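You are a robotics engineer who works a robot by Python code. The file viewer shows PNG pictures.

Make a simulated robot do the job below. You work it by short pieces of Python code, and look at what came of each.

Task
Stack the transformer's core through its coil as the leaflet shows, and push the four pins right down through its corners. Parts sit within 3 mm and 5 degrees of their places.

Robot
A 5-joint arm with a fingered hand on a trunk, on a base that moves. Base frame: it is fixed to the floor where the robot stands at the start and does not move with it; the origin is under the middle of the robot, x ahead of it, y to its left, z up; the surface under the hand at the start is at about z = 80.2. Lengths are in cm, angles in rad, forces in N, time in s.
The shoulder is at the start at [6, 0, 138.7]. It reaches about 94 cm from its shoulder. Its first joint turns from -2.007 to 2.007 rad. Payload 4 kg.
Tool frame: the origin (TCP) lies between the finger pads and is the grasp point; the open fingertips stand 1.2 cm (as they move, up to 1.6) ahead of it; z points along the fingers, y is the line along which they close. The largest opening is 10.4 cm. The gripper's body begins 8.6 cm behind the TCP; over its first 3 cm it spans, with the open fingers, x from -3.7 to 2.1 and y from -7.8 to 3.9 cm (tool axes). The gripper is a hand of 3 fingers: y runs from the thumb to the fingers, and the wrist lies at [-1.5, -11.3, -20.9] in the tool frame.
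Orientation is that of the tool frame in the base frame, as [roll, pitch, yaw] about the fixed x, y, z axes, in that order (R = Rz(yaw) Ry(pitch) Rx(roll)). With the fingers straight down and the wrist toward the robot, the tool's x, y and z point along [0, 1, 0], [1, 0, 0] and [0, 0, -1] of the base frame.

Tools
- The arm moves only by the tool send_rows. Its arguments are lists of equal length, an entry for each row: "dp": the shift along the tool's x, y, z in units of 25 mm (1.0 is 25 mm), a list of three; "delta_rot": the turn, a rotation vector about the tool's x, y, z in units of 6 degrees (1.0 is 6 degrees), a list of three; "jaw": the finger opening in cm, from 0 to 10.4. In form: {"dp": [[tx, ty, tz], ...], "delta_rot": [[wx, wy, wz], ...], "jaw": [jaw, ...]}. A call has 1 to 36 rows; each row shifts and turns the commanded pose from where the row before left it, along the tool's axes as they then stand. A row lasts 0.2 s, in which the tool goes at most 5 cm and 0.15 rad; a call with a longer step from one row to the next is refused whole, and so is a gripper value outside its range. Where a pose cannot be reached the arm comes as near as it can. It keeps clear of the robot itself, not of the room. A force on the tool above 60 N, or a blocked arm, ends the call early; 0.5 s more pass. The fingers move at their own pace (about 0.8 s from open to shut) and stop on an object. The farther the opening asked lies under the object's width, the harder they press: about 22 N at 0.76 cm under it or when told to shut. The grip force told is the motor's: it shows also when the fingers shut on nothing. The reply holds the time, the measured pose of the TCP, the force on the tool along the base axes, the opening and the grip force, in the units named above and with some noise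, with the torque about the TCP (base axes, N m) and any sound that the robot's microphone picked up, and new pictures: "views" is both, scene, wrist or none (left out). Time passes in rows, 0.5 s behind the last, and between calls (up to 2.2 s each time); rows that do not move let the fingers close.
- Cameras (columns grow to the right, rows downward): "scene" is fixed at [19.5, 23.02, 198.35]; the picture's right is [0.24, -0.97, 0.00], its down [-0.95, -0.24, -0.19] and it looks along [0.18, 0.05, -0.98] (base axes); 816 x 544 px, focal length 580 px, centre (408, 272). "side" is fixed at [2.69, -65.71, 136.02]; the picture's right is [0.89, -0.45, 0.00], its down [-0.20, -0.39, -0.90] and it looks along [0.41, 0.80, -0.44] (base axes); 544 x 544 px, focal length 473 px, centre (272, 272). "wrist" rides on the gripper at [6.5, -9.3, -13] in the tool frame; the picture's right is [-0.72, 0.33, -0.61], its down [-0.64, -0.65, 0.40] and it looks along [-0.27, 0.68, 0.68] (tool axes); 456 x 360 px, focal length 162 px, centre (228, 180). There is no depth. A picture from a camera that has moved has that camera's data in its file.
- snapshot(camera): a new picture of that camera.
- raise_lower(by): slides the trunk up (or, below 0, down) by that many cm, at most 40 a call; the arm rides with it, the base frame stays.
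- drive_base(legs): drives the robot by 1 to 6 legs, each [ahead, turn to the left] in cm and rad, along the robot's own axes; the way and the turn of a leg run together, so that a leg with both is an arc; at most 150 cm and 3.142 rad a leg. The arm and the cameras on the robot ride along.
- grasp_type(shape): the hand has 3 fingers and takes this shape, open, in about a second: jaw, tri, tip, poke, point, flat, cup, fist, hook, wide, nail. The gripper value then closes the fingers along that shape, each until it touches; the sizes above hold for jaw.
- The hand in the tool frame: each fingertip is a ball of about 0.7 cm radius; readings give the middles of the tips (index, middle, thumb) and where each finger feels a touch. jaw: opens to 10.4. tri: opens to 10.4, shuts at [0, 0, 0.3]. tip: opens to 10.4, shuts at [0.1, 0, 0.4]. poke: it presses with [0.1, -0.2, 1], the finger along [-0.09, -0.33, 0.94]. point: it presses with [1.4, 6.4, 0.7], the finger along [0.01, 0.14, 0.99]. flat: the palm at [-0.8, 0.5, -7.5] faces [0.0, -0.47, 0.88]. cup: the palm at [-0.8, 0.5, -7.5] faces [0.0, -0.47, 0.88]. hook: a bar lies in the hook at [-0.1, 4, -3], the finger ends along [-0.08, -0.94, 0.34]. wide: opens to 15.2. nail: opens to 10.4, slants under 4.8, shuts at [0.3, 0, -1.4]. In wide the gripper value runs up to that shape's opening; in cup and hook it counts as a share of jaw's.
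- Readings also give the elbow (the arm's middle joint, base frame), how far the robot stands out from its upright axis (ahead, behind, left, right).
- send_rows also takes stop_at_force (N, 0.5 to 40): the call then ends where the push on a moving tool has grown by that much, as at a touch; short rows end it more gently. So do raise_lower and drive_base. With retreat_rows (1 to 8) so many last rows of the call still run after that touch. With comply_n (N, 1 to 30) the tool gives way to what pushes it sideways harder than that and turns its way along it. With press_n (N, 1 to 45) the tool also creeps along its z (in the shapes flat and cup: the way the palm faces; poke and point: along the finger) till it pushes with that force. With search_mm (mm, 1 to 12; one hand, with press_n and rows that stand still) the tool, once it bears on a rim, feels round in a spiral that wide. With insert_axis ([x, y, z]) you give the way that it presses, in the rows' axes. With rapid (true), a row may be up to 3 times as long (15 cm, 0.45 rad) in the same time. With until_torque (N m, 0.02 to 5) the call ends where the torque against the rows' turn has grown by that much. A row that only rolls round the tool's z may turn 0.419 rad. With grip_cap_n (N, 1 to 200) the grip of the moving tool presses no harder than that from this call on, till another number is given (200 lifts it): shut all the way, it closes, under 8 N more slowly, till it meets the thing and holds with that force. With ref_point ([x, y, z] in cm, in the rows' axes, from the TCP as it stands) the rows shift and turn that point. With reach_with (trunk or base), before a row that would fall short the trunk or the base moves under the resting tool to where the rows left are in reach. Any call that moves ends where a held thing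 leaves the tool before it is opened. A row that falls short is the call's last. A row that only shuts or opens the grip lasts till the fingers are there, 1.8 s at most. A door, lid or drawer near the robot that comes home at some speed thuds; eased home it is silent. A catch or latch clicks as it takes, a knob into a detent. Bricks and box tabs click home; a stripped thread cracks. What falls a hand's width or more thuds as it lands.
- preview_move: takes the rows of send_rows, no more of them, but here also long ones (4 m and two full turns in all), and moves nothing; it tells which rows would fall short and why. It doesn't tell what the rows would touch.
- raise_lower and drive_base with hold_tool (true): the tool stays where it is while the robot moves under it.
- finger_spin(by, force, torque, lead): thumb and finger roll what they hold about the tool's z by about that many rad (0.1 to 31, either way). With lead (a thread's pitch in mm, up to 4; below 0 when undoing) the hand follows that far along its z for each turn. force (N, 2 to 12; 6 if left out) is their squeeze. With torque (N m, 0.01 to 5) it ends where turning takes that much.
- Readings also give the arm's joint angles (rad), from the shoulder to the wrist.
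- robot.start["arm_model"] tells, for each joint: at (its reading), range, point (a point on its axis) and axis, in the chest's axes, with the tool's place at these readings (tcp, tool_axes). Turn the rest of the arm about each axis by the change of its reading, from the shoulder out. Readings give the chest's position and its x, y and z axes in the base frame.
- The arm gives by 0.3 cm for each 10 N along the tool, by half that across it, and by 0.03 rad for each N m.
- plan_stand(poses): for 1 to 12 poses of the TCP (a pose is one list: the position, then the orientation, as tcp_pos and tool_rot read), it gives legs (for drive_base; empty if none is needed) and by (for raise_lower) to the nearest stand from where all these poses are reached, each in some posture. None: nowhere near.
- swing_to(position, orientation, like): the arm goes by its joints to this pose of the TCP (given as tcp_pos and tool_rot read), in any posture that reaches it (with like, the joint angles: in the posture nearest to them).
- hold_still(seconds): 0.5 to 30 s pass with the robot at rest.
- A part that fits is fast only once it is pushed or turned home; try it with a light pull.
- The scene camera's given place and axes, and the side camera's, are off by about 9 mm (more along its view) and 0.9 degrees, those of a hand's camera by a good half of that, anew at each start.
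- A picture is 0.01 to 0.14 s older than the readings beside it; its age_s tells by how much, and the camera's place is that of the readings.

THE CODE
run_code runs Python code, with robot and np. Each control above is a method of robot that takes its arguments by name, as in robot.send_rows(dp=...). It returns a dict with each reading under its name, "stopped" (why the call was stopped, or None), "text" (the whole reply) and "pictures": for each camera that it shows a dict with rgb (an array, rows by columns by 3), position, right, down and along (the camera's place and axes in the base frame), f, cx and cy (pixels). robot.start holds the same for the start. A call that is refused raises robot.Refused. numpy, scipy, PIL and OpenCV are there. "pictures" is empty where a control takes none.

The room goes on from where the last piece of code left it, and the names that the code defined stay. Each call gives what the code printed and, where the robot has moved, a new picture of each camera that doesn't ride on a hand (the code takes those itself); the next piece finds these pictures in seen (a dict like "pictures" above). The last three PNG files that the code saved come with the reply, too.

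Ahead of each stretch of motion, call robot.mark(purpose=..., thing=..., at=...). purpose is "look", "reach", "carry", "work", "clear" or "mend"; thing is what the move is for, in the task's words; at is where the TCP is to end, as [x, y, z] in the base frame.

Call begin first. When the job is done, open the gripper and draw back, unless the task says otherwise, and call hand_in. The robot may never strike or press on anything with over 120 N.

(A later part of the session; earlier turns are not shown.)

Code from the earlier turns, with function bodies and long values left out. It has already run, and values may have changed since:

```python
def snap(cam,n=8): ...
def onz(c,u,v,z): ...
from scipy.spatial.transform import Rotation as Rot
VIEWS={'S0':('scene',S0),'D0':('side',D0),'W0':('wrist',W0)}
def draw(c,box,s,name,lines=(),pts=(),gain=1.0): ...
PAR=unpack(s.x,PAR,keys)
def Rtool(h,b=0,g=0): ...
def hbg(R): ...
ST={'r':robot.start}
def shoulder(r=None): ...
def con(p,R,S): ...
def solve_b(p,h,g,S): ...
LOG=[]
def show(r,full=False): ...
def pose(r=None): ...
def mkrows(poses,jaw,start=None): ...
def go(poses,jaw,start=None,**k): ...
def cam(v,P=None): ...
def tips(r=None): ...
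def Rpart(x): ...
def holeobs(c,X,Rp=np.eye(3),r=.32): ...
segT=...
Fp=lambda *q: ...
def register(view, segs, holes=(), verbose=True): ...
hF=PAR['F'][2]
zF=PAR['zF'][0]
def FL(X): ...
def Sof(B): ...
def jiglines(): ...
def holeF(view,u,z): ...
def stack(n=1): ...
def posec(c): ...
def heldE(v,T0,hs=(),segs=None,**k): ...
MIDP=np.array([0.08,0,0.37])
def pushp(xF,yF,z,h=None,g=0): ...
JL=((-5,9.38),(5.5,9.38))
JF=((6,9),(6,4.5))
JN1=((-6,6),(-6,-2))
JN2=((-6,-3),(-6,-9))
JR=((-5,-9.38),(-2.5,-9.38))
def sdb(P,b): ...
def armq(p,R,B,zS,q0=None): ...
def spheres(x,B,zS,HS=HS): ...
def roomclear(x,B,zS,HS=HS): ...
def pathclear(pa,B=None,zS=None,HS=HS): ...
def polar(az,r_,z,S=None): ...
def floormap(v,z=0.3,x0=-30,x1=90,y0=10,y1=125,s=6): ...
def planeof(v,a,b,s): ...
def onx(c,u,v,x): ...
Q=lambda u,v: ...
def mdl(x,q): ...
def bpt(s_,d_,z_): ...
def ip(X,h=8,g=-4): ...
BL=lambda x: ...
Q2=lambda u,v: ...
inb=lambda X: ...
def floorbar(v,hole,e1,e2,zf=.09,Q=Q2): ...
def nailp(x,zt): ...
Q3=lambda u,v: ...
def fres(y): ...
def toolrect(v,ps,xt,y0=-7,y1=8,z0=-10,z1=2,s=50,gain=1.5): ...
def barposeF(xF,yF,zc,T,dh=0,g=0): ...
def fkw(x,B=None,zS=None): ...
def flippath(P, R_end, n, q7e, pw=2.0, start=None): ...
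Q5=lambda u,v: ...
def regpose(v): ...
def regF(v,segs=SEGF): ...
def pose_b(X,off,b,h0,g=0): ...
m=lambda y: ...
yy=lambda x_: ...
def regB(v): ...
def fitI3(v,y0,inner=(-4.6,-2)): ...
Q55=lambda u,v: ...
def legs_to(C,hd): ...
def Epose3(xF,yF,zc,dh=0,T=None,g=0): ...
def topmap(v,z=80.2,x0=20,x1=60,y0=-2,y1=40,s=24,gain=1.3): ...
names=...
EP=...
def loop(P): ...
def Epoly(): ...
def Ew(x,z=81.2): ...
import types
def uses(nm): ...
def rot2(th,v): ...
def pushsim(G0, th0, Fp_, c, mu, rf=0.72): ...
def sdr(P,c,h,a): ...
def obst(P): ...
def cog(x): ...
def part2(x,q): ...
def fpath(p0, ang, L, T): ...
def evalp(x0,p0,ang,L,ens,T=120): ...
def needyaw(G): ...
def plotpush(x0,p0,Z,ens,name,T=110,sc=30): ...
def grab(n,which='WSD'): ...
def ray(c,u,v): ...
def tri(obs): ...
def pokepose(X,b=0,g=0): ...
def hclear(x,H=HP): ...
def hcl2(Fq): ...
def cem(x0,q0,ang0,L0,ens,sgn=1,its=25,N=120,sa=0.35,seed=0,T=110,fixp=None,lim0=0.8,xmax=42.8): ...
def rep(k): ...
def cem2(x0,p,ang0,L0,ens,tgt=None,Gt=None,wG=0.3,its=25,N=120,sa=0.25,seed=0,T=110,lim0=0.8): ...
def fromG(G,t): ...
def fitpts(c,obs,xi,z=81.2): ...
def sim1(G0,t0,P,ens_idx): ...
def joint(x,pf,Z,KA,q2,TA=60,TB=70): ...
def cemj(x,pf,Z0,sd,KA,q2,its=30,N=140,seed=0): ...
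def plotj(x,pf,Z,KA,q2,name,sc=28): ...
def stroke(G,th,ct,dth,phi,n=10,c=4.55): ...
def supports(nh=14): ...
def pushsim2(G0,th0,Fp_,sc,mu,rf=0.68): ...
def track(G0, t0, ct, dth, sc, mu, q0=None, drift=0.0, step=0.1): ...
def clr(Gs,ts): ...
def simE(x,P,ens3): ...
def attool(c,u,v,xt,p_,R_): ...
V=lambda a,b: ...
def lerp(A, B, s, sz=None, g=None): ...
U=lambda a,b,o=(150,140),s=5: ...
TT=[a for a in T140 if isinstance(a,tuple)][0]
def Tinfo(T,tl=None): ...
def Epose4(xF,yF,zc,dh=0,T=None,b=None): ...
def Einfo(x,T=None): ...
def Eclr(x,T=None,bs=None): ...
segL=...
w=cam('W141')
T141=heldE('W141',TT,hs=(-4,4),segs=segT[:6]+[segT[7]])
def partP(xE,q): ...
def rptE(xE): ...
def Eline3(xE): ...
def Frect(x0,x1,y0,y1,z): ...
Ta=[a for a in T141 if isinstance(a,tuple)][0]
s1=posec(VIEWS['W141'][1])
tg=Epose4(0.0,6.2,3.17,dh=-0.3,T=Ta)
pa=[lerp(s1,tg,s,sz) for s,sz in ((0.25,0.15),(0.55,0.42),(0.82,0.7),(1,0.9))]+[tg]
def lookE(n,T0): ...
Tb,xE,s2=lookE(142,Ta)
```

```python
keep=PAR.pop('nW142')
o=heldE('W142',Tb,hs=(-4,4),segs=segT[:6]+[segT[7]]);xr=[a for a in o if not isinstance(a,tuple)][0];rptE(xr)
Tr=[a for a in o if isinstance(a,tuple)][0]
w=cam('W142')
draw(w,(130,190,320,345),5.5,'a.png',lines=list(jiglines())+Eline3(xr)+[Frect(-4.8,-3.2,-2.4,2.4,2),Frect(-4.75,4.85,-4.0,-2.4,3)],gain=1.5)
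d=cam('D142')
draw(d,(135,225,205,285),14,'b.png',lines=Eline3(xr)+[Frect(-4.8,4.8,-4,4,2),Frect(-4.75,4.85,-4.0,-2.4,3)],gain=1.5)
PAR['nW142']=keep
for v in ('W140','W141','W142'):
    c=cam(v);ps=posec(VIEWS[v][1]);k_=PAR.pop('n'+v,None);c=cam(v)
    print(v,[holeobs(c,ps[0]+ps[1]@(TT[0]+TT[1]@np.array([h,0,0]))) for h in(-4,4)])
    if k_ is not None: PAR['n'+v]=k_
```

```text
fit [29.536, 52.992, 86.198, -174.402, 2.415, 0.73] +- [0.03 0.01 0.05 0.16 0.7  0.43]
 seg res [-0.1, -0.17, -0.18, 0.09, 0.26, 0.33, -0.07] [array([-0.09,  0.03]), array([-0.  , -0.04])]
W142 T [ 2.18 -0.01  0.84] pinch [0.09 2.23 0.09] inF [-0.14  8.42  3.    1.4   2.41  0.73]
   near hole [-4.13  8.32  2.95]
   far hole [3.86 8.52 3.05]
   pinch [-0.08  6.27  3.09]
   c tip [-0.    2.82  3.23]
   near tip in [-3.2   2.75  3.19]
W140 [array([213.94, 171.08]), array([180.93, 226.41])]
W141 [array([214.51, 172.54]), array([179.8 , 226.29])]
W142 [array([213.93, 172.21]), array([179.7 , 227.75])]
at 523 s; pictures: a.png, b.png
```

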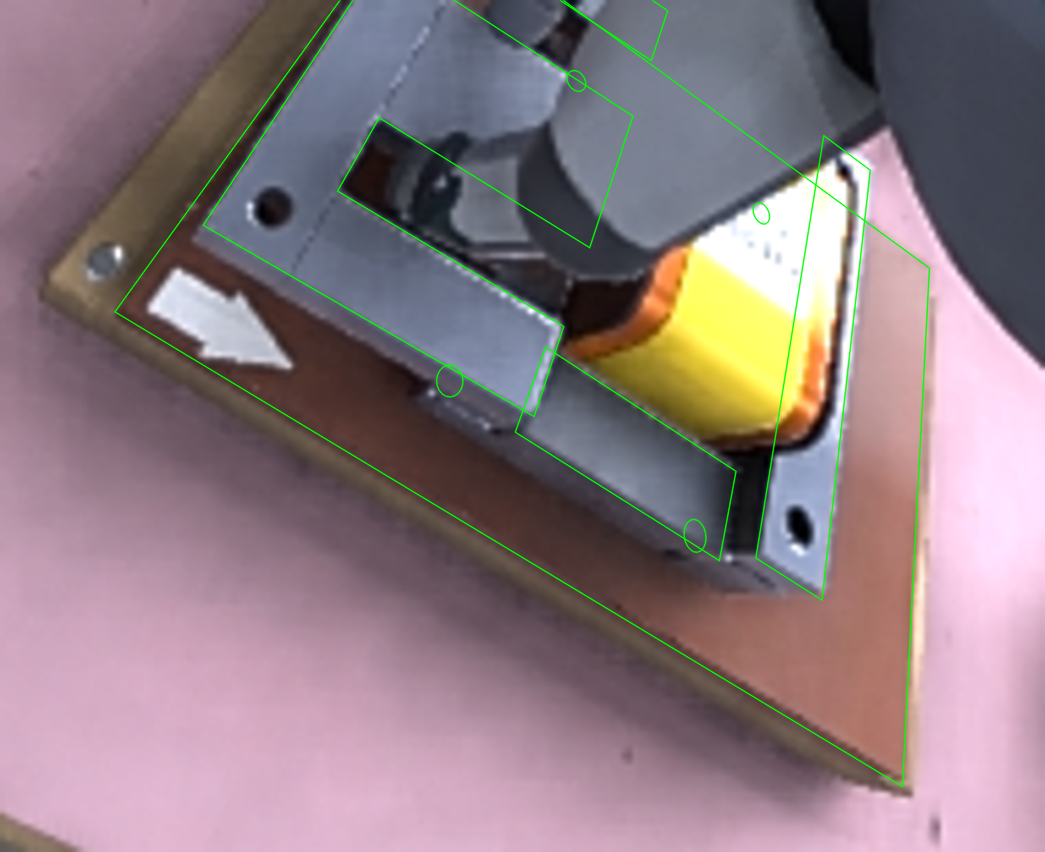

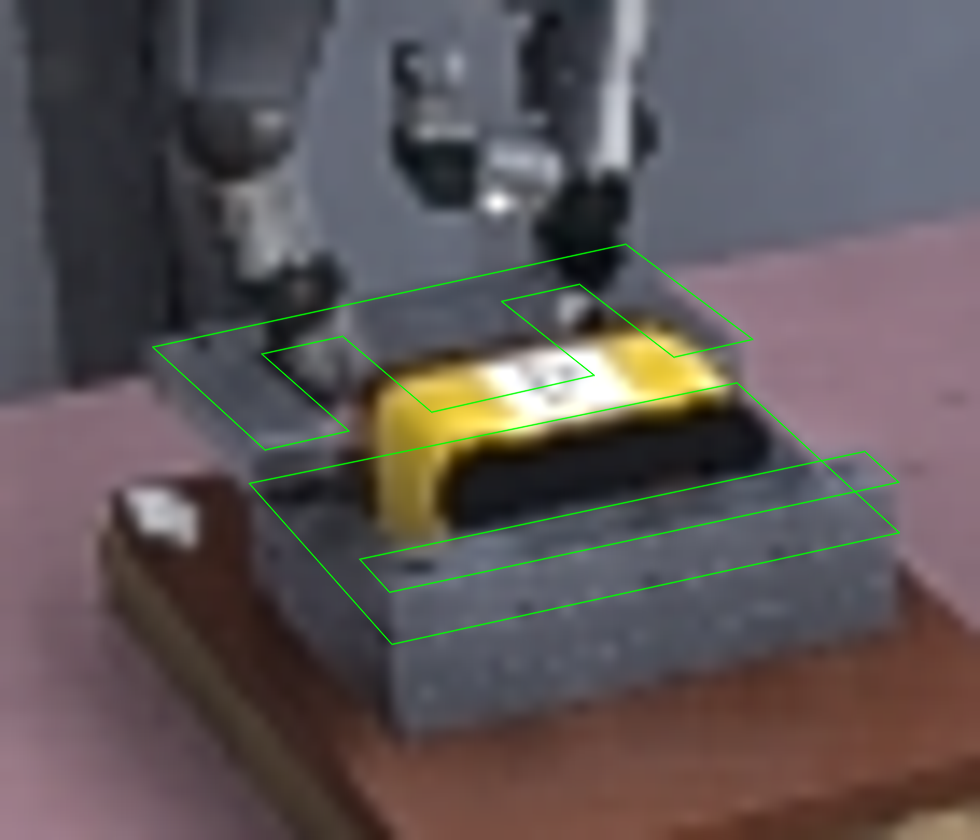

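```python
e0=Einfo(s2,Tb);print(e0)
hb=e0['hbg']
pa=[]
for y,z in ((6.0,3.07),(5.8,3.04),(5.6,3.03),(5.4,3.03),(5.15,3.03),(4.8,3.03),(4.4,3.03),(4.0,3.03),(3.7,3.03),(3.5,3.03)):
    dh=max(0.0,0.57-1.1*(6.12-y))
    x_=Epose4(-0.05+0.05*(1-dh/0.57),y,z,dh=dh,T=Tb)
    # keep the hand's own pitch as it is
    h_,b_,g_=hbg(x_[1]);Rm=Rtool(h_,b_,hb[2]-0.25);pt=Tb[0]+Tb[1]@np.array([0,2.15,0]);pa.append((x_[0]+x_[1]@pt-Rm@pt,Rm))
for a in pa[::3]: print(Einfo(a,Tb),round(con(a[0],a[1],shoulder()),4))
r=go(pa,2.3,start=s2,stop_at_force=2.5)
Tc,xE,s3=lookE(143,Tb)
```

```text
{'hbg': array([ 5.68,  8.36, -0.03]), 'pinch': array([-0.05,  6.12,  3.14]), 'tipbot': array([0.01, 2.64, 2.25]), 'near': array([-4.07,  8.23,  2.95]), 'far': array([3.93, 8.31, 3.2 ]), 'legtilt': np.float64(1.8)}
{'hbg': array([ 5.51,  7.97, -0.28]), 'pinch': array([-0.04,  6.  ,  3.07]), 'tipbot': array([0.02, 2.51, 2.2 ]), 'near': array([-4.05,  8.12,  2.85]), 'far': array([3.95, 8.18, 3.13]), 'legtilt': np.float64(2.2)} -0.0074
{'hbg': array([ 5.07,  7.82, -0.28]), 'pinch': array([-0.  ,  5.4 ,  3.03]), 'tipbot': array([0.03, 1.91, 2.17]), 'near': array([-3.99,  7.55,  2.8 ]), 'far': array([4.  , 7.55, 3.08]), 'legtilt': np.float64(2.3)} -0.0073
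{'hbg': array([ 5.05,  7.08, -0.28]), 'pinch': array([0.  , 4.4 , 3.03]), 'tipbot': array([0.03, 0.9 , 2.22]), 'near': array([-3.99,  6.55,  2.77]), 'far': array([4.  , 6.54, 3.06]), 'legtilt': np.float64(3.1)} -0.0067
{'hbg': array([ 5.02,  6.41, -0.28]), 'pinch': array([0.  , 3.5 , 3.03]), 'tipbot': array([ 0.03, -0.01,  2.26]), 'near': array([-3.99,  5.65,  2.75]), 'far': array([4.  , 5.64, 3.03]), 'legtilt': np.float64(3.7)} -0.0061
Traceback (most recent call last):
  File "code296", line 10, in <module>
    r=go(pa,2.3,start=s2,stop_at_force=2.5)
  File "code9", line 28, in go
    r=show(robot.send_rows(**mkrows(poses,jaw,start),**k));p,R=pose(r);q,Q=poses[-1]
  File "code8", line 7, in show
    print('stop:',r['stopped'],'| t',r['time'],'tcp',r['tcp_pos'],'hbg',hbg(Rm(r['tool_rot'])),'F',r['wrist_force'],'T',r['wrist_torque'],'open',r['opening'],'grip',r['grasp_force'])
                                                                            ~~^^^^^^^^^^^^^^^
TypeError: 'numpy.ndarray' object is not callable
at 525 s; pictures: scene, side
```

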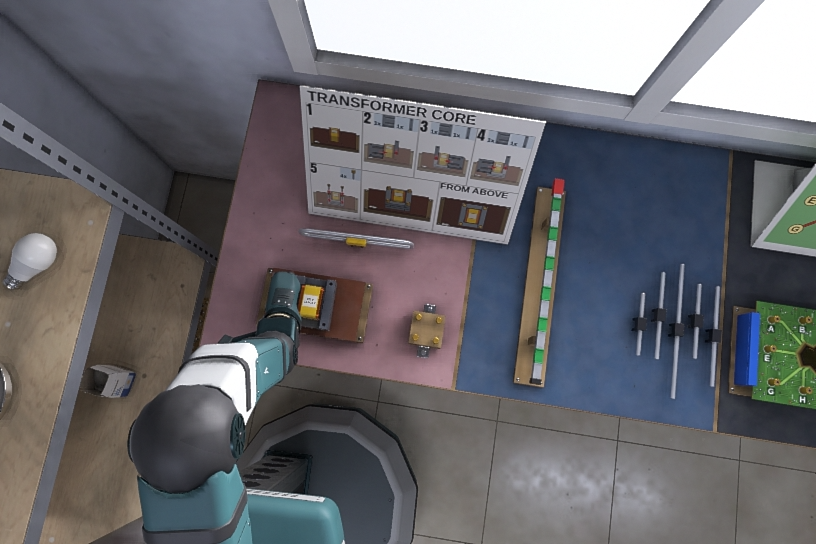

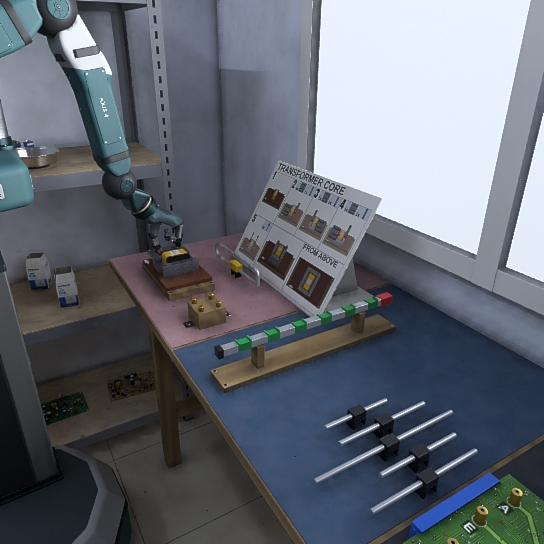

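```python
def Rm(e): return Rot.from_euler('xyz',e).as_matrix()
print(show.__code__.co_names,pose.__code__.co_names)
print([n for n in names if not callable(globals().get(n))])
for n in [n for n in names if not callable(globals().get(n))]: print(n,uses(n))
for k in ('LAST','last','L'):
    if k in globals() and isinstance(globals()[k],dict): print(k,globals()[k].get('text'))
Tc,xE,s3=lookE(143,Tb)
```

```text
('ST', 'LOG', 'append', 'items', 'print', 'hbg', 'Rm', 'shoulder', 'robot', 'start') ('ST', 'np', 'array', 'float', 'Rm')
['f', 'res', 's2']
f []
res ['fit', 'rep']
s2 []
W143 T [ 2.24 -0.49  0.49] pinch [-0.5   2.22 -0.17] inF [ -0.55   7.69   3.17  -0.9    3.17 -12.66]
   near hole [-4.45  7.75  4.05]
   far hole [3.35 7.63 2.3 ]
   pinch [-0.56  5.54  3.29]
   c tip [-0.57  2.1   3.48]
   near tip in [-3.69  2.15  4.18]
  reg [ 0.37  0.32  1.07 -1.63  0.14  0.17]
at 525 s; pictures: a.png, b.png
```

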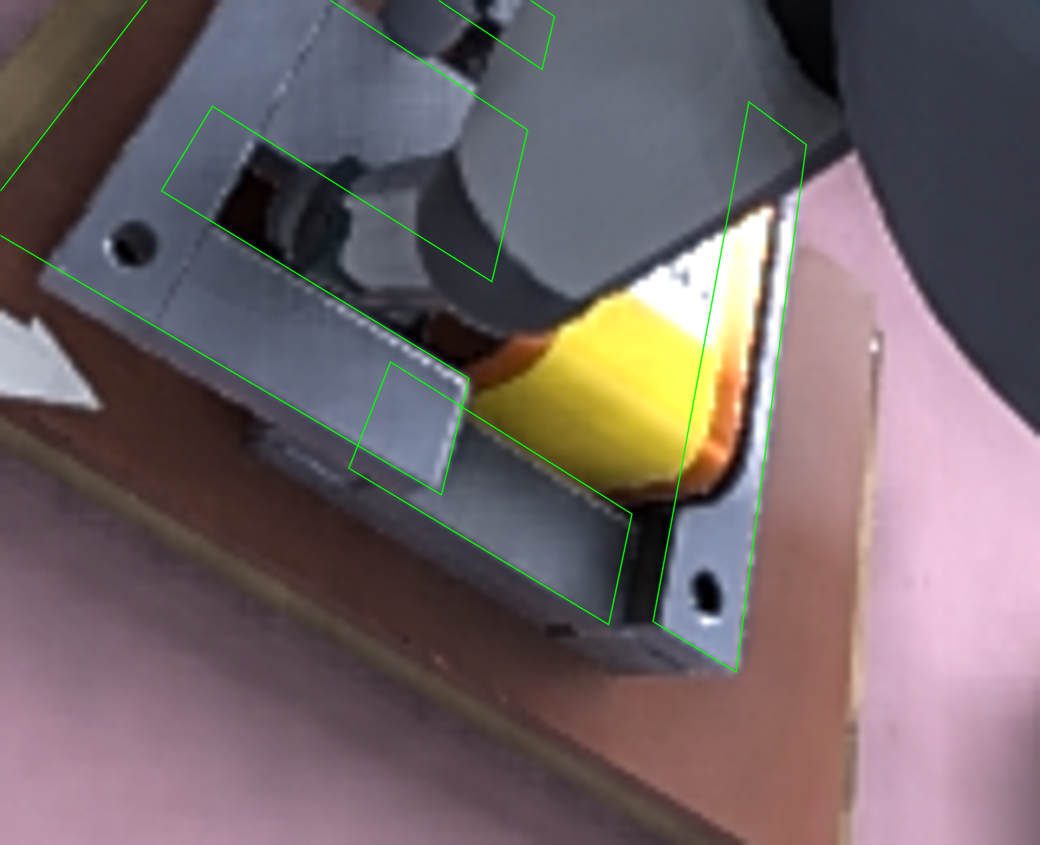

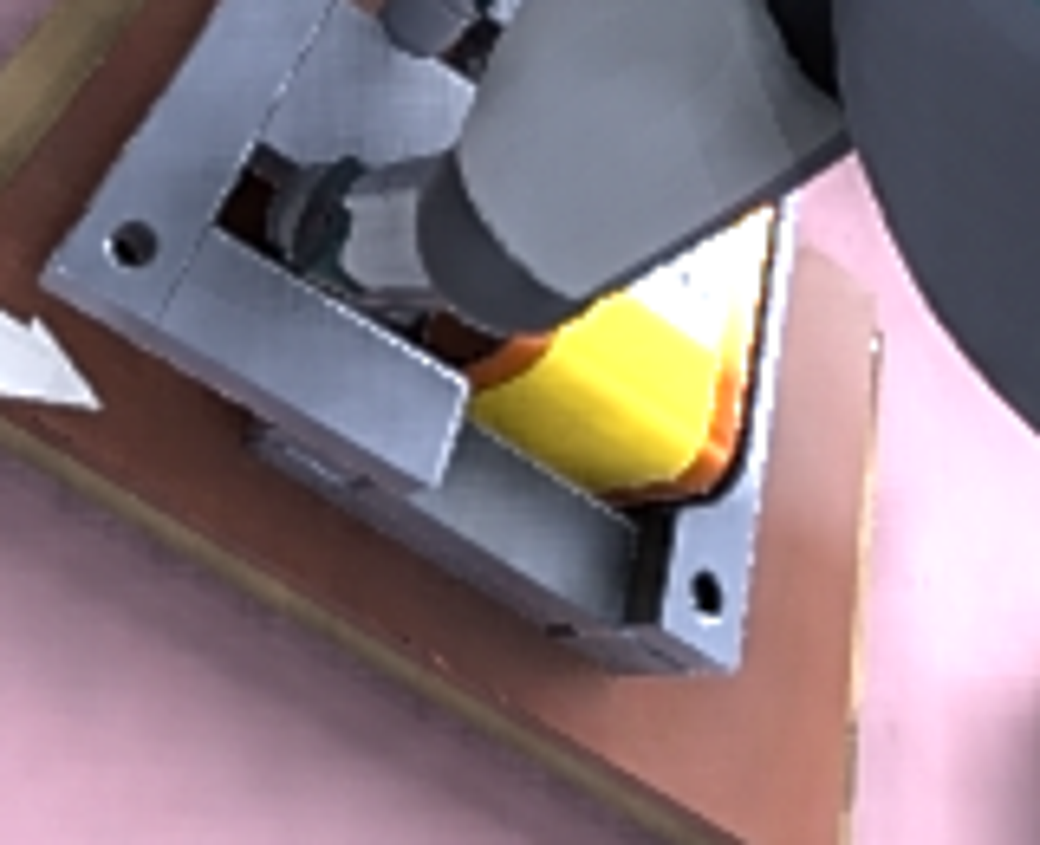

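```python
rr=LOG[-1];print(type(rr));print(rr.get('text',rr) if isinstance(rr,dict) else rr)
print(type(ST))
PAR.pop('nW143',None)
print(posec(VIEWS['W143'][1])[0],hbg(posec(VIEWS['W143'][1])[1]),s2[0])
o=heldE('W143',Tr,hs=(-4,4),segs=segT[:6]+[segT[7]]);xr=[a for a in o if not isinstance(a,tuple)][0];rptE(xr)
w=cam('W143')
draw(w,(130,190,320,345),5.5,'a.png',lines=list(jiglines())+Eline3(xr)+[Frect(-4.8,-3.2,-2.4,2.4,2),Frect(-4.75,4.85,-4.0,-2.4,3)],gain=1.5)
d=cam('D143')
draw(d,(135,225,205,285),14,'b.png',gain=1.5)
```

```text
<class 'dict'>
time: 524.5
tcp_pos: [29.85, 49.9, 86.55]
tool_rot: [3.139, -0.138, 1.665]
wrist_force: [1.1, 0.9, -3.6]
wrist_torque: [-0.01, -0.01, 0.06]
opening: 2.67
grasp_force: 10.6
shape: tip
fingertips: [[-0.02, 2.09, 0.43], [-0.91, -0.3, -5.82], [0.01, -2.21, 0.3]]
touch: [[-0.04, 1.58, 0.37], -, [0.02, -1.58, 0.26]]
joint angles: [-1.719, 1.014, 0.0, 1.974, 0.0, -0.508, 0.227]
elbow: [10.14, 42.11, 141.2]
joints allow a turn about the tool's z of: [0.0, 0.0]
trunk travel left (down, up): [-78.1, 20.9]
robot x, y, heading: [-19.94, 39.82, -1.443]
stands out: [28.6, 28.6, 55.7, 32.6]
chest position: [-20.29, 39.67, 126.82]
chest axes: [[0.1261, -0.992, 0.0], [0.992, 0.1261, -0.0006], [0.0006, 0.0001, 1.0]]
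stopped in row 6: the force on the tool changed by as much as was asked; the commanded pose now lies on the row's line, as far along as the tool got
<class 'dict'>
[29.88 50.   86.55] [ 5.37  7.97 -0.13] [29.77 50.73 86.72]
fit [29.706, 52.224, 86.049, -174.455, 1.311, 0.299] +- [0.03 0.01 0.05 0.16 0.65 0.38]
 seg res [-0.35, -0.18, -0.11, 0.27, 0.3, 0.19, -0.12] [array([-0.07,  0.04]), array([-0.01, -0.02])]
W143 T [2.14 0.03 0.81] pinch [0.14 2.18 0.12] inF [-0.02  7.64  2.85  1.35  1.31  0.3 ]
   near hole [-4.02  7.55  2.83]
   far hole [3.98 7.73 2.87]
   pinch [0.03 5.49 2.9 ]
   c tip [0.11 2.04 2.98]
   near tip in [-3.09  1.97  2.96]
at 525 s; pictures: a.png, b.png
```

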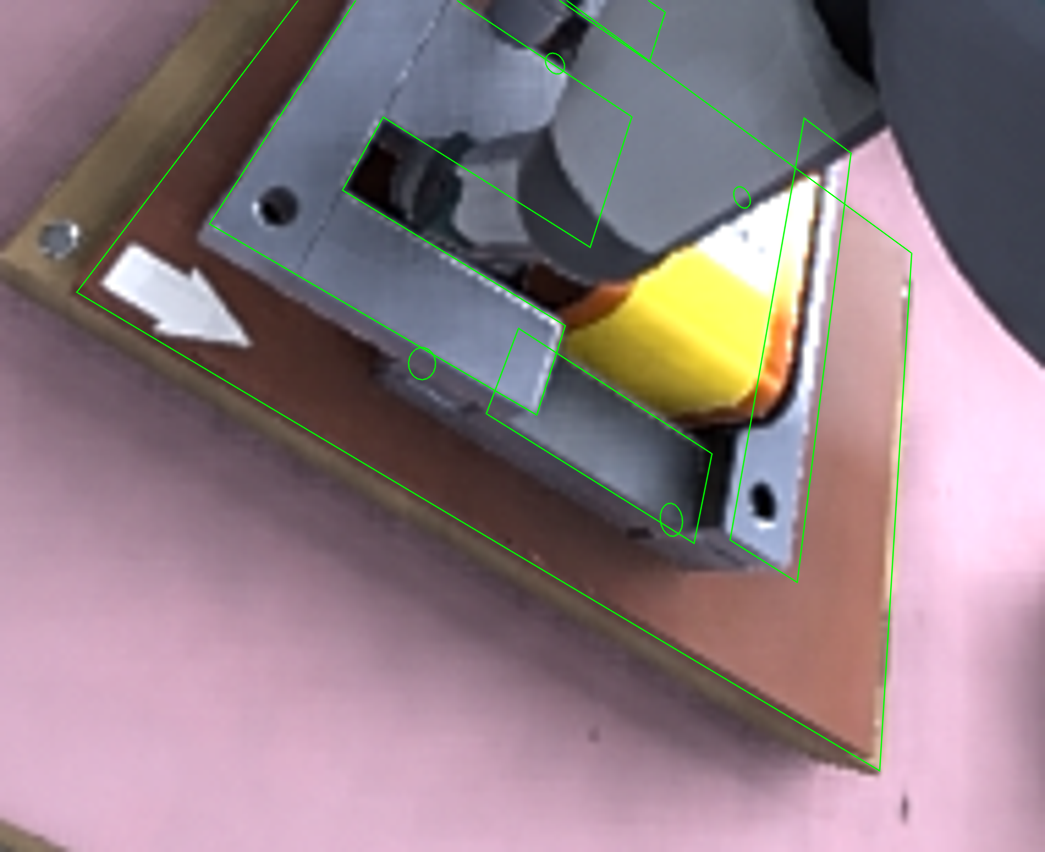

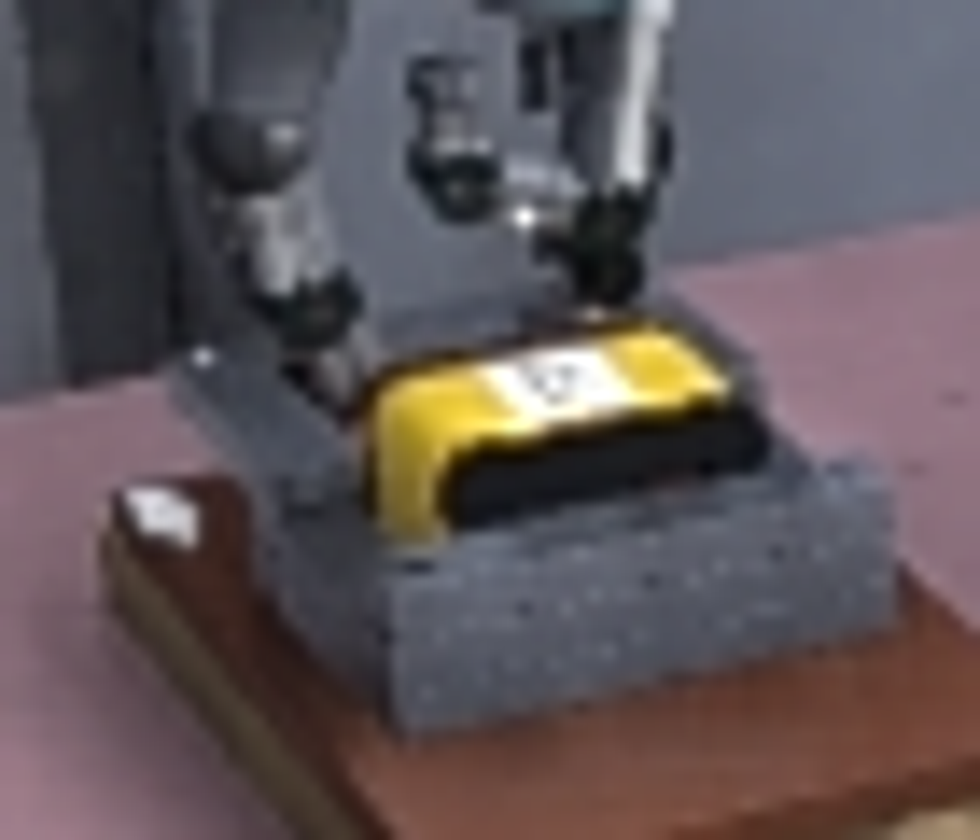

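```python
VIEWS['W143b']=('wrist',snap('wrist',16))
w=cam('W143b')
draw(w,(190,235,270,300),14,'a.png',gain=1.7)
w2=cam('W142')
draw(w2,(190,235,270,300),14,'b.png',gain=1.7)
```

```text
at 525 s; pictures: a.png, b.png
```

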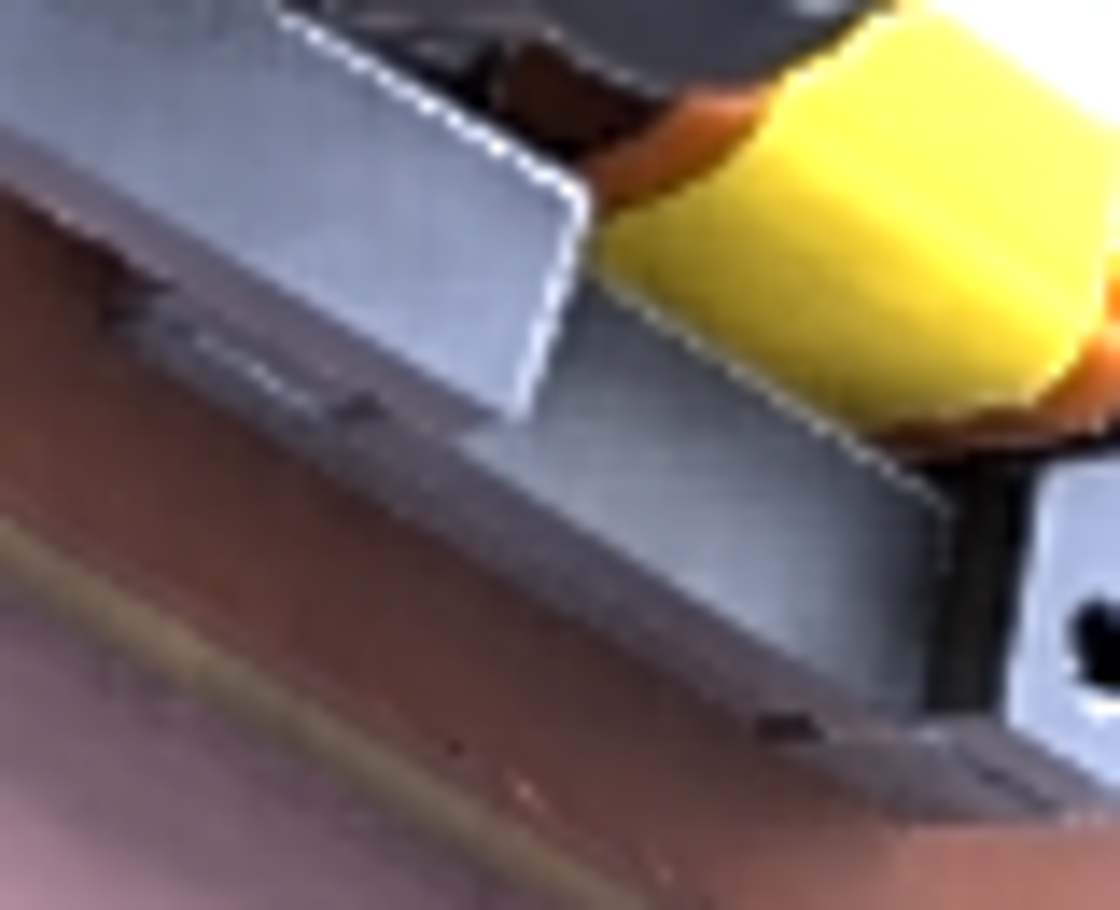

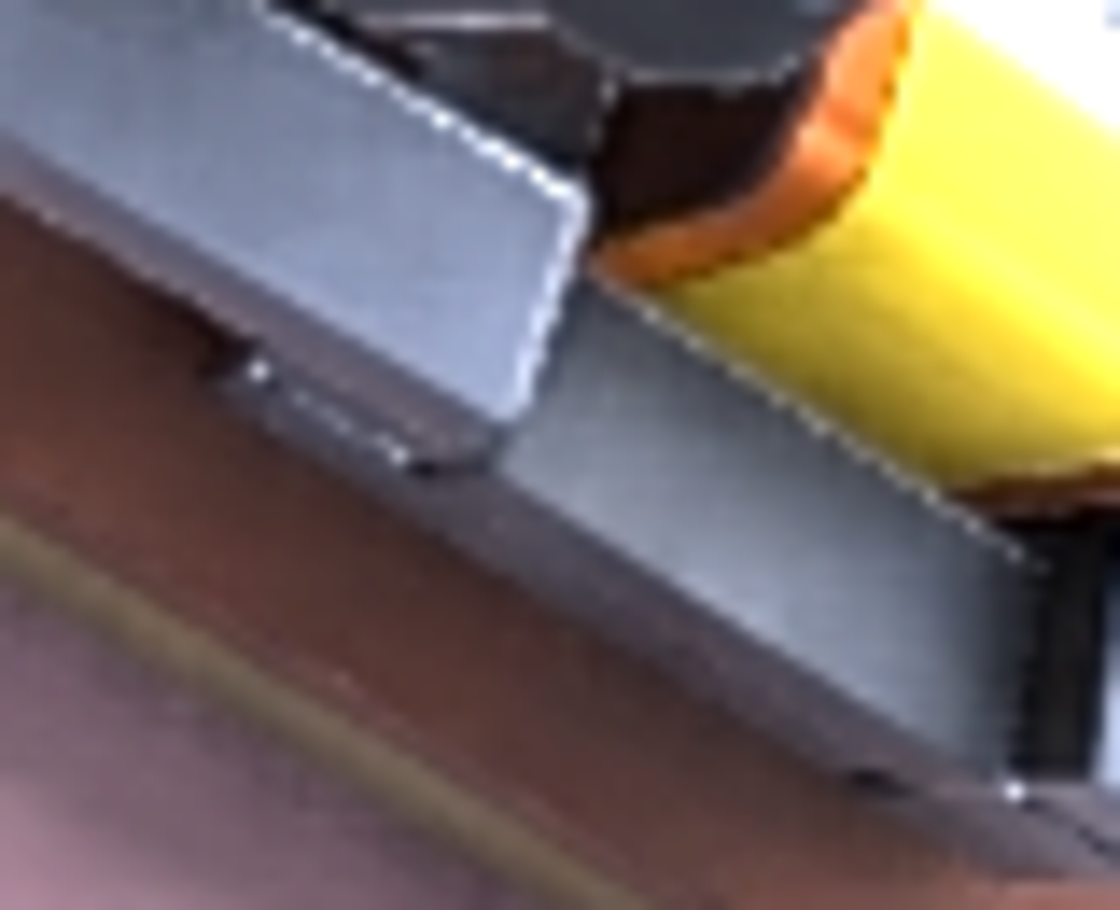

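```python
r=show(robot.hold_still(seconds=1.0));print(r.get('mean force'))
```

```text
stop: None | t 525.5 tcp [29.75, 49.9, 86.52] hbg [5.3  7.91 0.09] F [0.8, 1.0, -3.0] T [-0.01, -0.03, 0.02] open 2.67 grip 10.5
   q [-1.717, 1.014, 0.0, 1.974, 0.0, -0.51, 0.227] base [-19.94, 39.82, -1.441] S [-19.54  33.74 126.82] tips [[-0.02, 2.09, 0.43], [-0.91, -0.3, -5.82], [0.01, -2.21, 0.3]] {'mean force': [1.02, 0.37, -3.57], 'touch': [[0.04, 1.53, 0.37], None, [0.01, -1.61, 0.29]]}
[1.02, 0.37, -3.57]
at 526 s; pictures: scene, side
```

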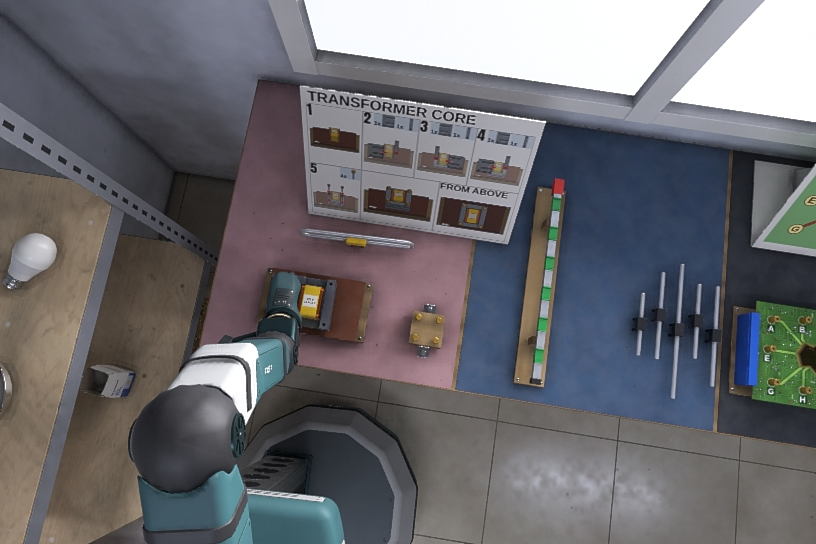

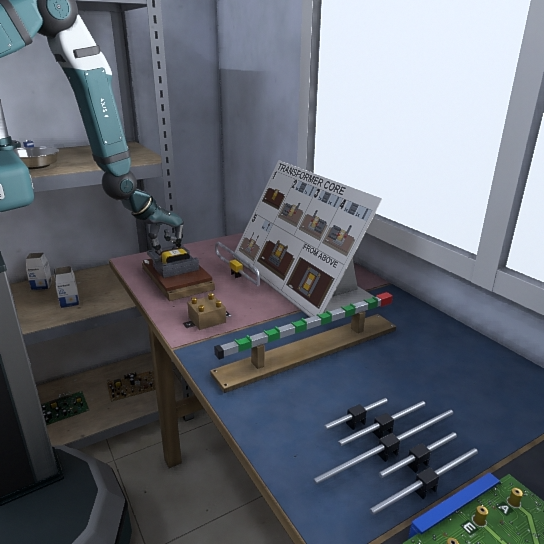

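```python
p,R=pose(r);sA=(np.array([29.81,49.92,86.54]),R);h0,b0,g0=hbg(R)
S=shoulder();uxv=np.array([np.cos(np.radians(hF)),np.sin(np.radians(hF)),0]);uyv=np.array([-uxv[1],uxv[0],0])
c0=con(sA[0],R,S);pa=[]
for dy,dxx,dz,dh in ((0.12,0.04,-0.01,-0.05),(0.35,0.06,-0.02,-0.12),(0.65,0.06,-0.03,-0.2),(1.0,0.06,-0.04,-0.3),(1.35,0.06,-0.05,-0.35),(1.62,0.06,-0.06,-0.4),(1.8,0.06,-0.06,-0.4)):
    pp=sA[0]-uyv*dy+uxv*dxx+np.array([0,0,dz]);bb_=b0+solve_b(pp,h0+dh,g0,S)-solve_b(sA[0],h0,g0,S)
    pa.append((pp,Rtool(h0+dh,bb_,g0)))
print([hbg(a[1]).round(2) for a in pa[::2]])
r=go(pa,2.3,start=sA,stop_at_force=4.0)
grab(144,'WD');w=cam('W144')
draw(w,(130,190,320,345),5.5,'a.png',lines=list(jiglines())+[Frect(-4.8,-3.2,-2.4,2.4,2),Frect(-4.75,4.85,-4.0,-2.4,3)],gain=1.5)
draw(w,(170,220,260,290),12,'b.png',gain=1.7)
```

```text
[array([5.25, 7.84, 0.09]), array([5.1 , 7.53, 0.09]), array([4.95, 7.09, 0.09]), array([4.9 , 6.77, 0.09])]
stop: None | t 527.3 tcp [30.07, 48.2, 86.56] hbg [ 4.9   6.88 -0.32] F [0.1, 0.2, -1.3] T [0.0, -0.03, 0.03] open 2.68 grip 10.9
   q [-1.686, 1.012, 0.0, 1.981, 0.0, -0.513, 0.197] base [-19.94, 39.82, -1.441] S [-19.56  33.73 126.82] tips [[-0.02, 2.09, 0.43], [-0.91, -0.3, -5.82], [0.01, -2.21, 0.3]] {'touch': [[-0.03, 1.58, 0.43], None, [0.08, -1.76, 0.3]], "joints allow a turn about the tool's z of": [0.0, 0.0]}
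   err pos [0.07 0.07 0.08] rot(deg) [ 0.14 -0.4   0.01] con 0.0001
at 527 s; pictures: scene, side, a.png, b.png
```

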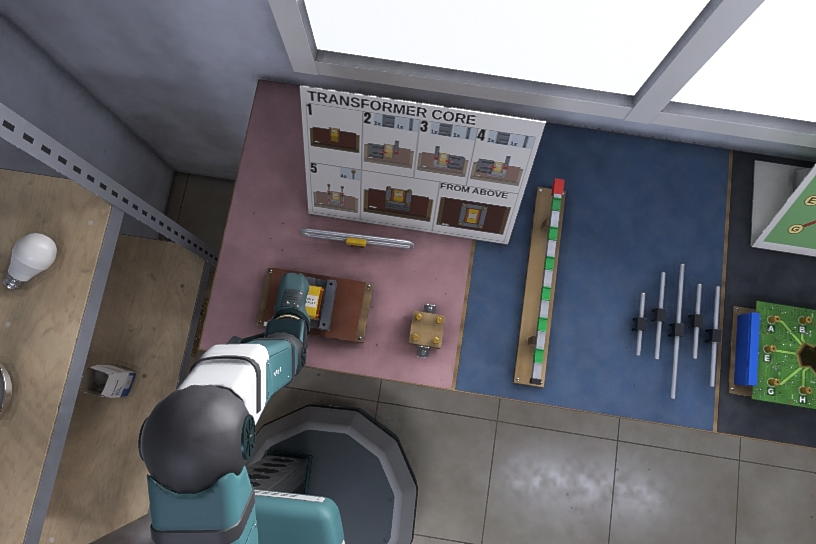

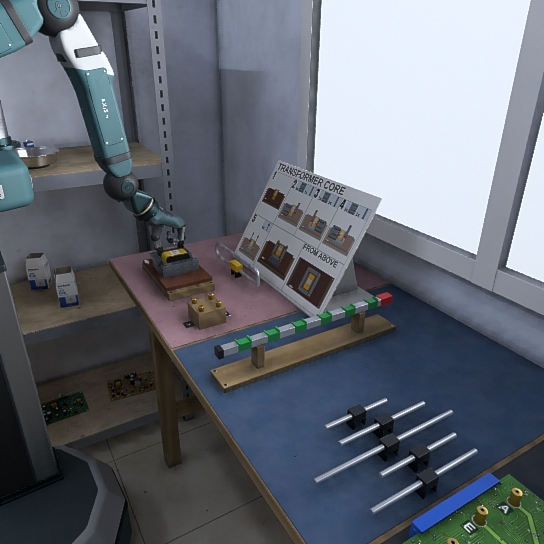

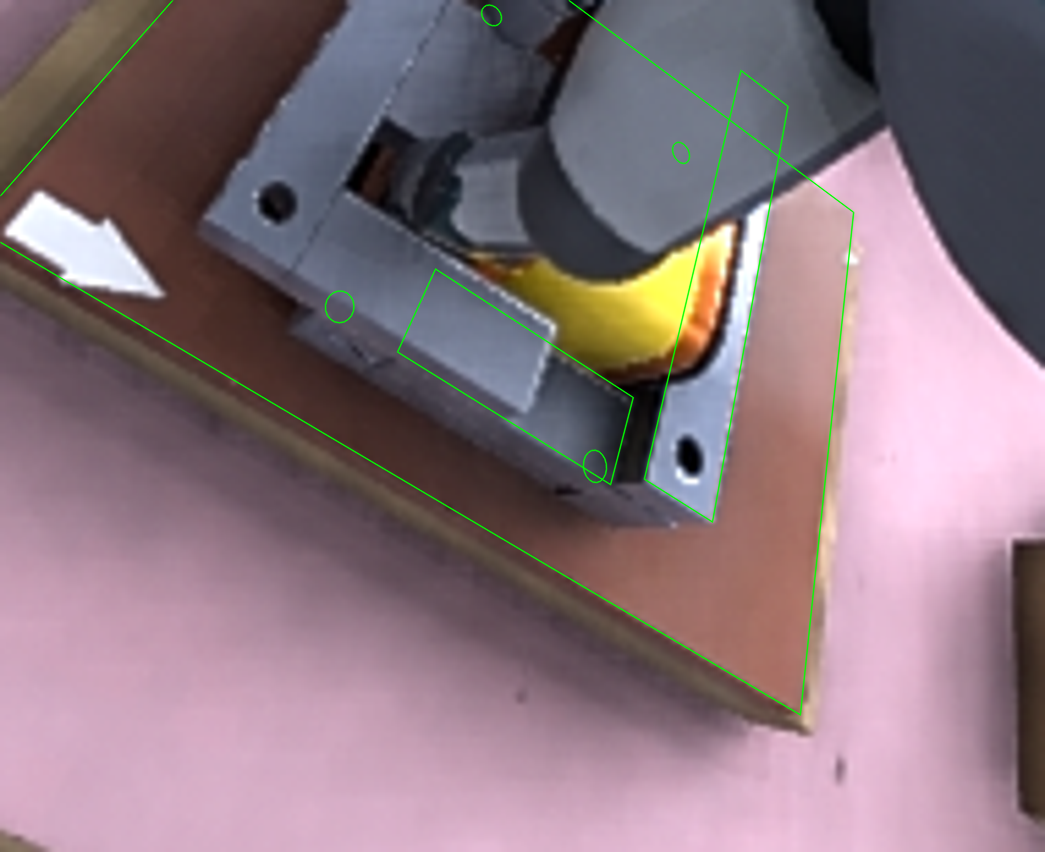

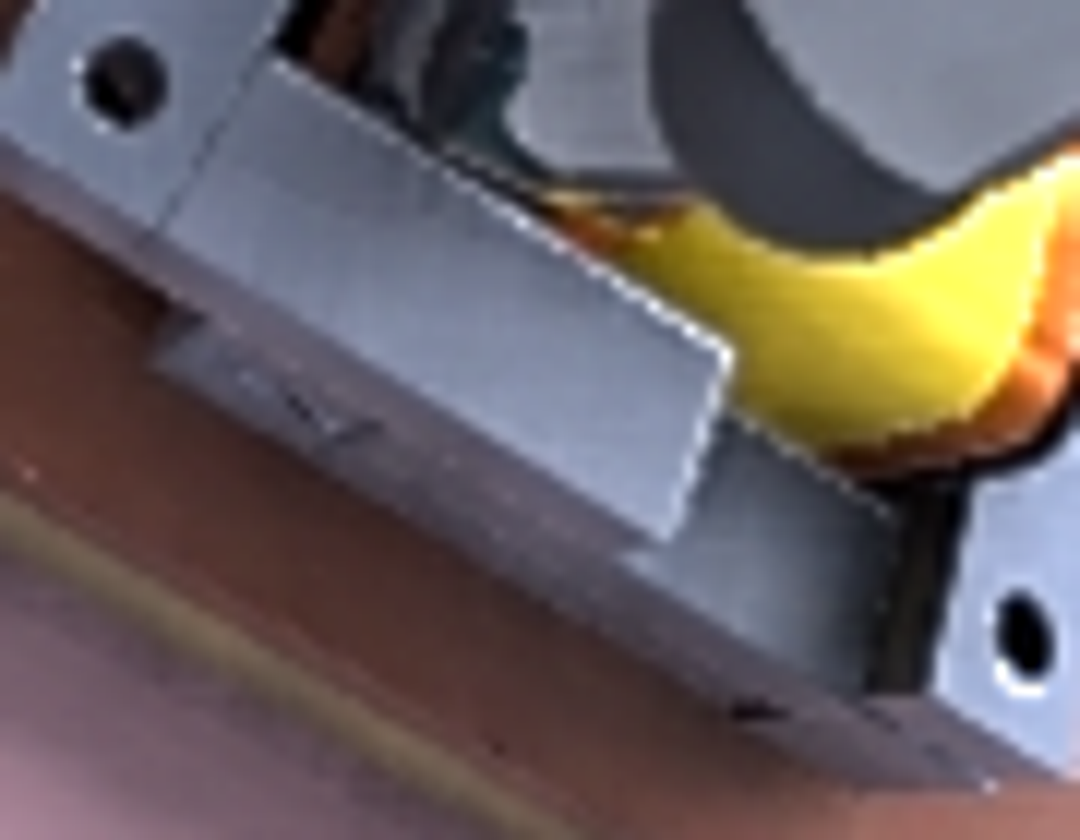

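```python
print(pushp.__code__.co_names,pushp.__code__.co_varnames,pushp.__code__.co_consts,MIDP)
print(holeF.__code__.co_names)
def hF3(v,x,y,z=3):
    c=cam(v);u=holeobs(c,np.array(Fp(x,y,z)).ravel());return u,np.array(FL(onz(c,u[0],u[1],zF+z))).ravel()
for x_,y_ in ((-3.95,-3.23),(-4,5.7),(4,5.7)): print(hF3('W144',x_,y_))
a=pushp(0,7.3,zF+2.6);print(a[0],hbg(a[1]),[np.array(FL(a[0]+a[1]@np.array(t))).ravel() for t in ((0,4,.35),(0,-4.1,.3))])
print(np.array(FL(tips(r)[0])).ravel(),np.array(FL(tips(r)[2])).ravel())
```

```text
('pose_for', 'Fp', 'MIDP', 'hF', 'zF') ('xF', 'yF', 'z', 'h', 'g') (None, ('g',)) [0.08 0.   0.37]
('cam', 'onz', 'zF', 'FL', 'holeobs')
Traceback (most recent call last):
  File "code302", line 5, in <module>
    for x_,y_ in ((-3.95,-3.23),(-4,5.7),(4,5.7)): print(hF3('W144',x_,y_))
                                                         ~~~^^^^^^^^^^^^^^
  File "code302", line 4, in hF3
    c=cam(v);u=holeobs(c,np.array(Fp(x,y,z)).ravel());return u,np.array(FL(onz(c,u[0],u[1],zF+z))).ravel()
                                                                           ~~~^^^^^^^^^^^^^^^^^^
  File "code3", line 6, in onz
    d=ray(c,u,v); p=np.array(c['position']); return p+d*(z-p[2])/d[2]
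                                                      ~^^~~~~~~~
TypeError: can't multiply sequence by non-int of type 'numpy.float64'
at 527 s; pictures: none, as the robot has not moved
```

```python
ray2=ray
def ray(c,u,v):
    a=np.array(c['along'])+np.array(c['right'])*(u-c['cx'])/c['f']+np.array(c['down'])*(v-c['cy'])/c['f'];return a/np.linalg.norm(a)
def tri(obs):
    A_=np.zeros((3,3));b_=np.zeros(3)
    for c,u,v in obs:
        o,a=ray2(c,u,v);M=np.eye(3)-np.outer(a,a);A_+=M;b_+=M@o
    X=np.linalg.solve(A_,b_);return X,[round(float(np.linalg.norm(np.cross(X-ray2(c,u,v)[0],ray2(c,u,v)[1]))),3) for c,u,v in obs]
def attool(c,u,v,xt,p_,R_):
    o,a=ray2(c,u,v);o=R_.T@(o-p_);a=R_.T@a;return o+a*(xt-o[0])/a[0]
import dis
def gl(code):
    s={i.argval for i in dis.get_instructions(code) if i.opname=='LOAD_GLOBAL'}
    for k in code.co_consts:
        if isinstance(k,types.CodeType): s|=gl(k)
    return s
mine='tri lerp track stroke joint cem rep cog part2 fpath obst sdr rot2 supports clr grab loop U V W S P A Z N K G L CG CT EB EO HP SP SW OFF GP res w d x0 ens Fq Gs th p R X e b p1 p2 x1 pa dx obs x2 cs ms xx pf PA out lo hi t cl a0 a1 a2 a3 q0 A0 A1 st tg f top tl s0 s1 s2 s3 g1 T0 TT end u s v o hb e0 y z dh pt keep c ps f1 f2 ss xa xE xr Ta Tb Tc Tr STK Eclr Einfo Frect partP fitpts evalp hclear a r rr bl gp P2 x3 x4 x5 x6 x7 x8 c0 h0 b0 g0 sA uxv uyv pp'.split()
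for n,v_ in list(globals().items()):
    if isinstance(v_,types.FunctionType) and v_.__code__.co_filename.startswith('code') and int(v_.__code__.co_filename[4:])<236:
        h_=gl(v_.__code__)&set(mine)
        if h_: print(n,h_)
for x_,y_ in ((-3.95,-3.23),(-4,5.7),(4,5.7)): print(hF3('W144',x_,y_))
a=pushp(0,7.3,2.6);print(a[0],hbg(a[1]),[np.array(FL(a[0]+a[1]@np.array(t))).ravel() for t in ((0,4,.35),(0,-4.1,.3))])
print(np.array(FL(tips(r)[0])).ravel(),np.array(FL(tips(r)[2])).ravel())
```

```text
fit {'res'}
m {'c'}
pol {'S'}
fres {'ps', 'cs'}
(array([255.44, 273.09]), array([-3.98, -3.25,  2.99]))
(array([180.53, 226.82]), array([-4.13,  5.67,  2.99]))
(array([214.65, 171.96]), array([3.85, 5.69, 2.99]))
[29.76 51.74 86.14] [ 4.17 10.2  -0.  ] [array([4.  , 7.22, 2.59]), array([-4.1 ,  7.21,  2.64])]
[2.14 3.66 2.94] [-2.16  3.62  3.05]
at 527 s; pictures: none, as the robot has not moved
```

```python
p,R=pose(r)
sA=(p,R)
r=go([(p+uxv*0.07+np.array([0,0,-0.03]),R),(p+uxv*0.12+np.array([0,0,-0.06]),R)],2.3,start=sA)
sA=(p+uxv*0.12+np.array([0,0,-0.06]),R)
robot.mark(purpose='clear',thing='last E plate',at=list(np.round(sA[0]+[0,0,1.4],2)))
r=show(robot.send_rows(dp=[[0,0,0]],delta_rot=[[0,0,0]],jaw=[3.2]))
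up=(sA[0]+uyv*0.3+np.array([0,0,1.35]),R)
b1=pushp(0,5.2,4.7);b2=pushp(0,6.9,4.5);b3=pushp(0,7.65,3.6);b4=pushp(0,7.6,2.75)
pa=[(sA[0]+np.array([0,0,0.5]),R),up,b1,b2,b3,b4]
robot.mark(purpose='reach',thing="last E plate's spine",at=list(np.round(b4[0],2)))
rows=mkrows(pa,3.2,sA);rows['jaw']=[3.2,3.2,5.0,6.6,6.6,6.6]
r=show(robot.send_rows(**rows))
grab(145,'W');w=cam('W145')
for x_,y_ in ((-3.95,-3.23),(-4,5.7),(4,5.7)):
    try: print(hF3('W145',x_,y_))
    except Exception as e: print(e)
print([np.array(FL(t)).ravel() for t in tips(r)[[0,2]]])
draw(w,(150,140,340,330),5.5,'a.png',lines=list(jiglines())+[Frect(-4.75,4.85,-4.0,-2.4,3)],gain=1.5)
```

```text
stop: None | t 528.1 tcp [30.08, 48.12, 86.58] hbg [ 4.86  6.82 -0.2 ] F [0.2, 0.8, -1.0] T [-0.03, -0.04, 0.04] open 2.68 grip 11.0
   q [-1.686, 1.014, 0.0, 1.979, 0.0, -0.511, 0.195] base [-19.94, 39.82, -1.441] S [-19.57  33.73 126.82] tips [[-0.02, 2.09, 0.43], [-0.91, -0.3, -5.82], [0.01, -2.21, 0.3]] {'touch': [[-0.01, 1.47, 0.41], None, [0.03, -1.66, 0.29]], "joints allow a turn about the tool's z of": [0.0, 0.0]}
   err pos [-0.11 -0.09  0.08] rot(deg) [-0.07  0.11 -0.04] con 0.0
stop: None | t 529.2 tcp [30.12, 48.24, 86.43] hbg [ 4.92  6.99 -0.15] F [0.2, -0.1, -0.1] T [0.01, 0.04, 0.03] open 3.16 grip 0.0
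   q [-1.686, 1.016, 0.0, 1.977, 0.0, -0.51, 0.195] base [-19.94, 39.82, -1.443] S [-19.58  33.72 126.82] tips [[0.02, 2.21, 0.4], [-0.91, -0.3, -5.82], [0.01, -2.43, 0.29]] {'mean force': [-0.4, 0.23, 0.35], 'touch': [None, None, [0.01, -2.48, 0.28]], "joints allow a turn about the tool's z of": [0.0, 0.0]}
stop: None | t 530.8 tcp [29.68, 51.94, 86.19] hbg [ 4.38 10.26  0.37] F [1.0, 0.4, 0.1] T [0.03, 0.02, 0.01] open 6.55 grip 0.1
   q [-1.752, 1.033, 0.0, 1.95, 0.0, -0.501, 0.293] base [-19.94, 39.82, -1.443] S [-19.57  33.73 126.82] tips [[-0.02, 4.02, 0.37], [-0.94, -0.38, -4.71], [0.02, -4.1, 0.29]] {"joints allow a turn about the tool's z of": [0.0, 0.0]}
(array([290.24, 289.46]), array([-3.93, -3.12,  2.99]))
(array([219.26, 246.42]), array([-3.89,  5.62,  2.99]))
(array([241.18, 187.03]), array([4.02, 5.77, 2.99]))
[array([3.95, 7.42, 2.6 ]), array([-4.17,  7.42,  2.73])]
at 531 s; pictures: scene, side, a.png
```

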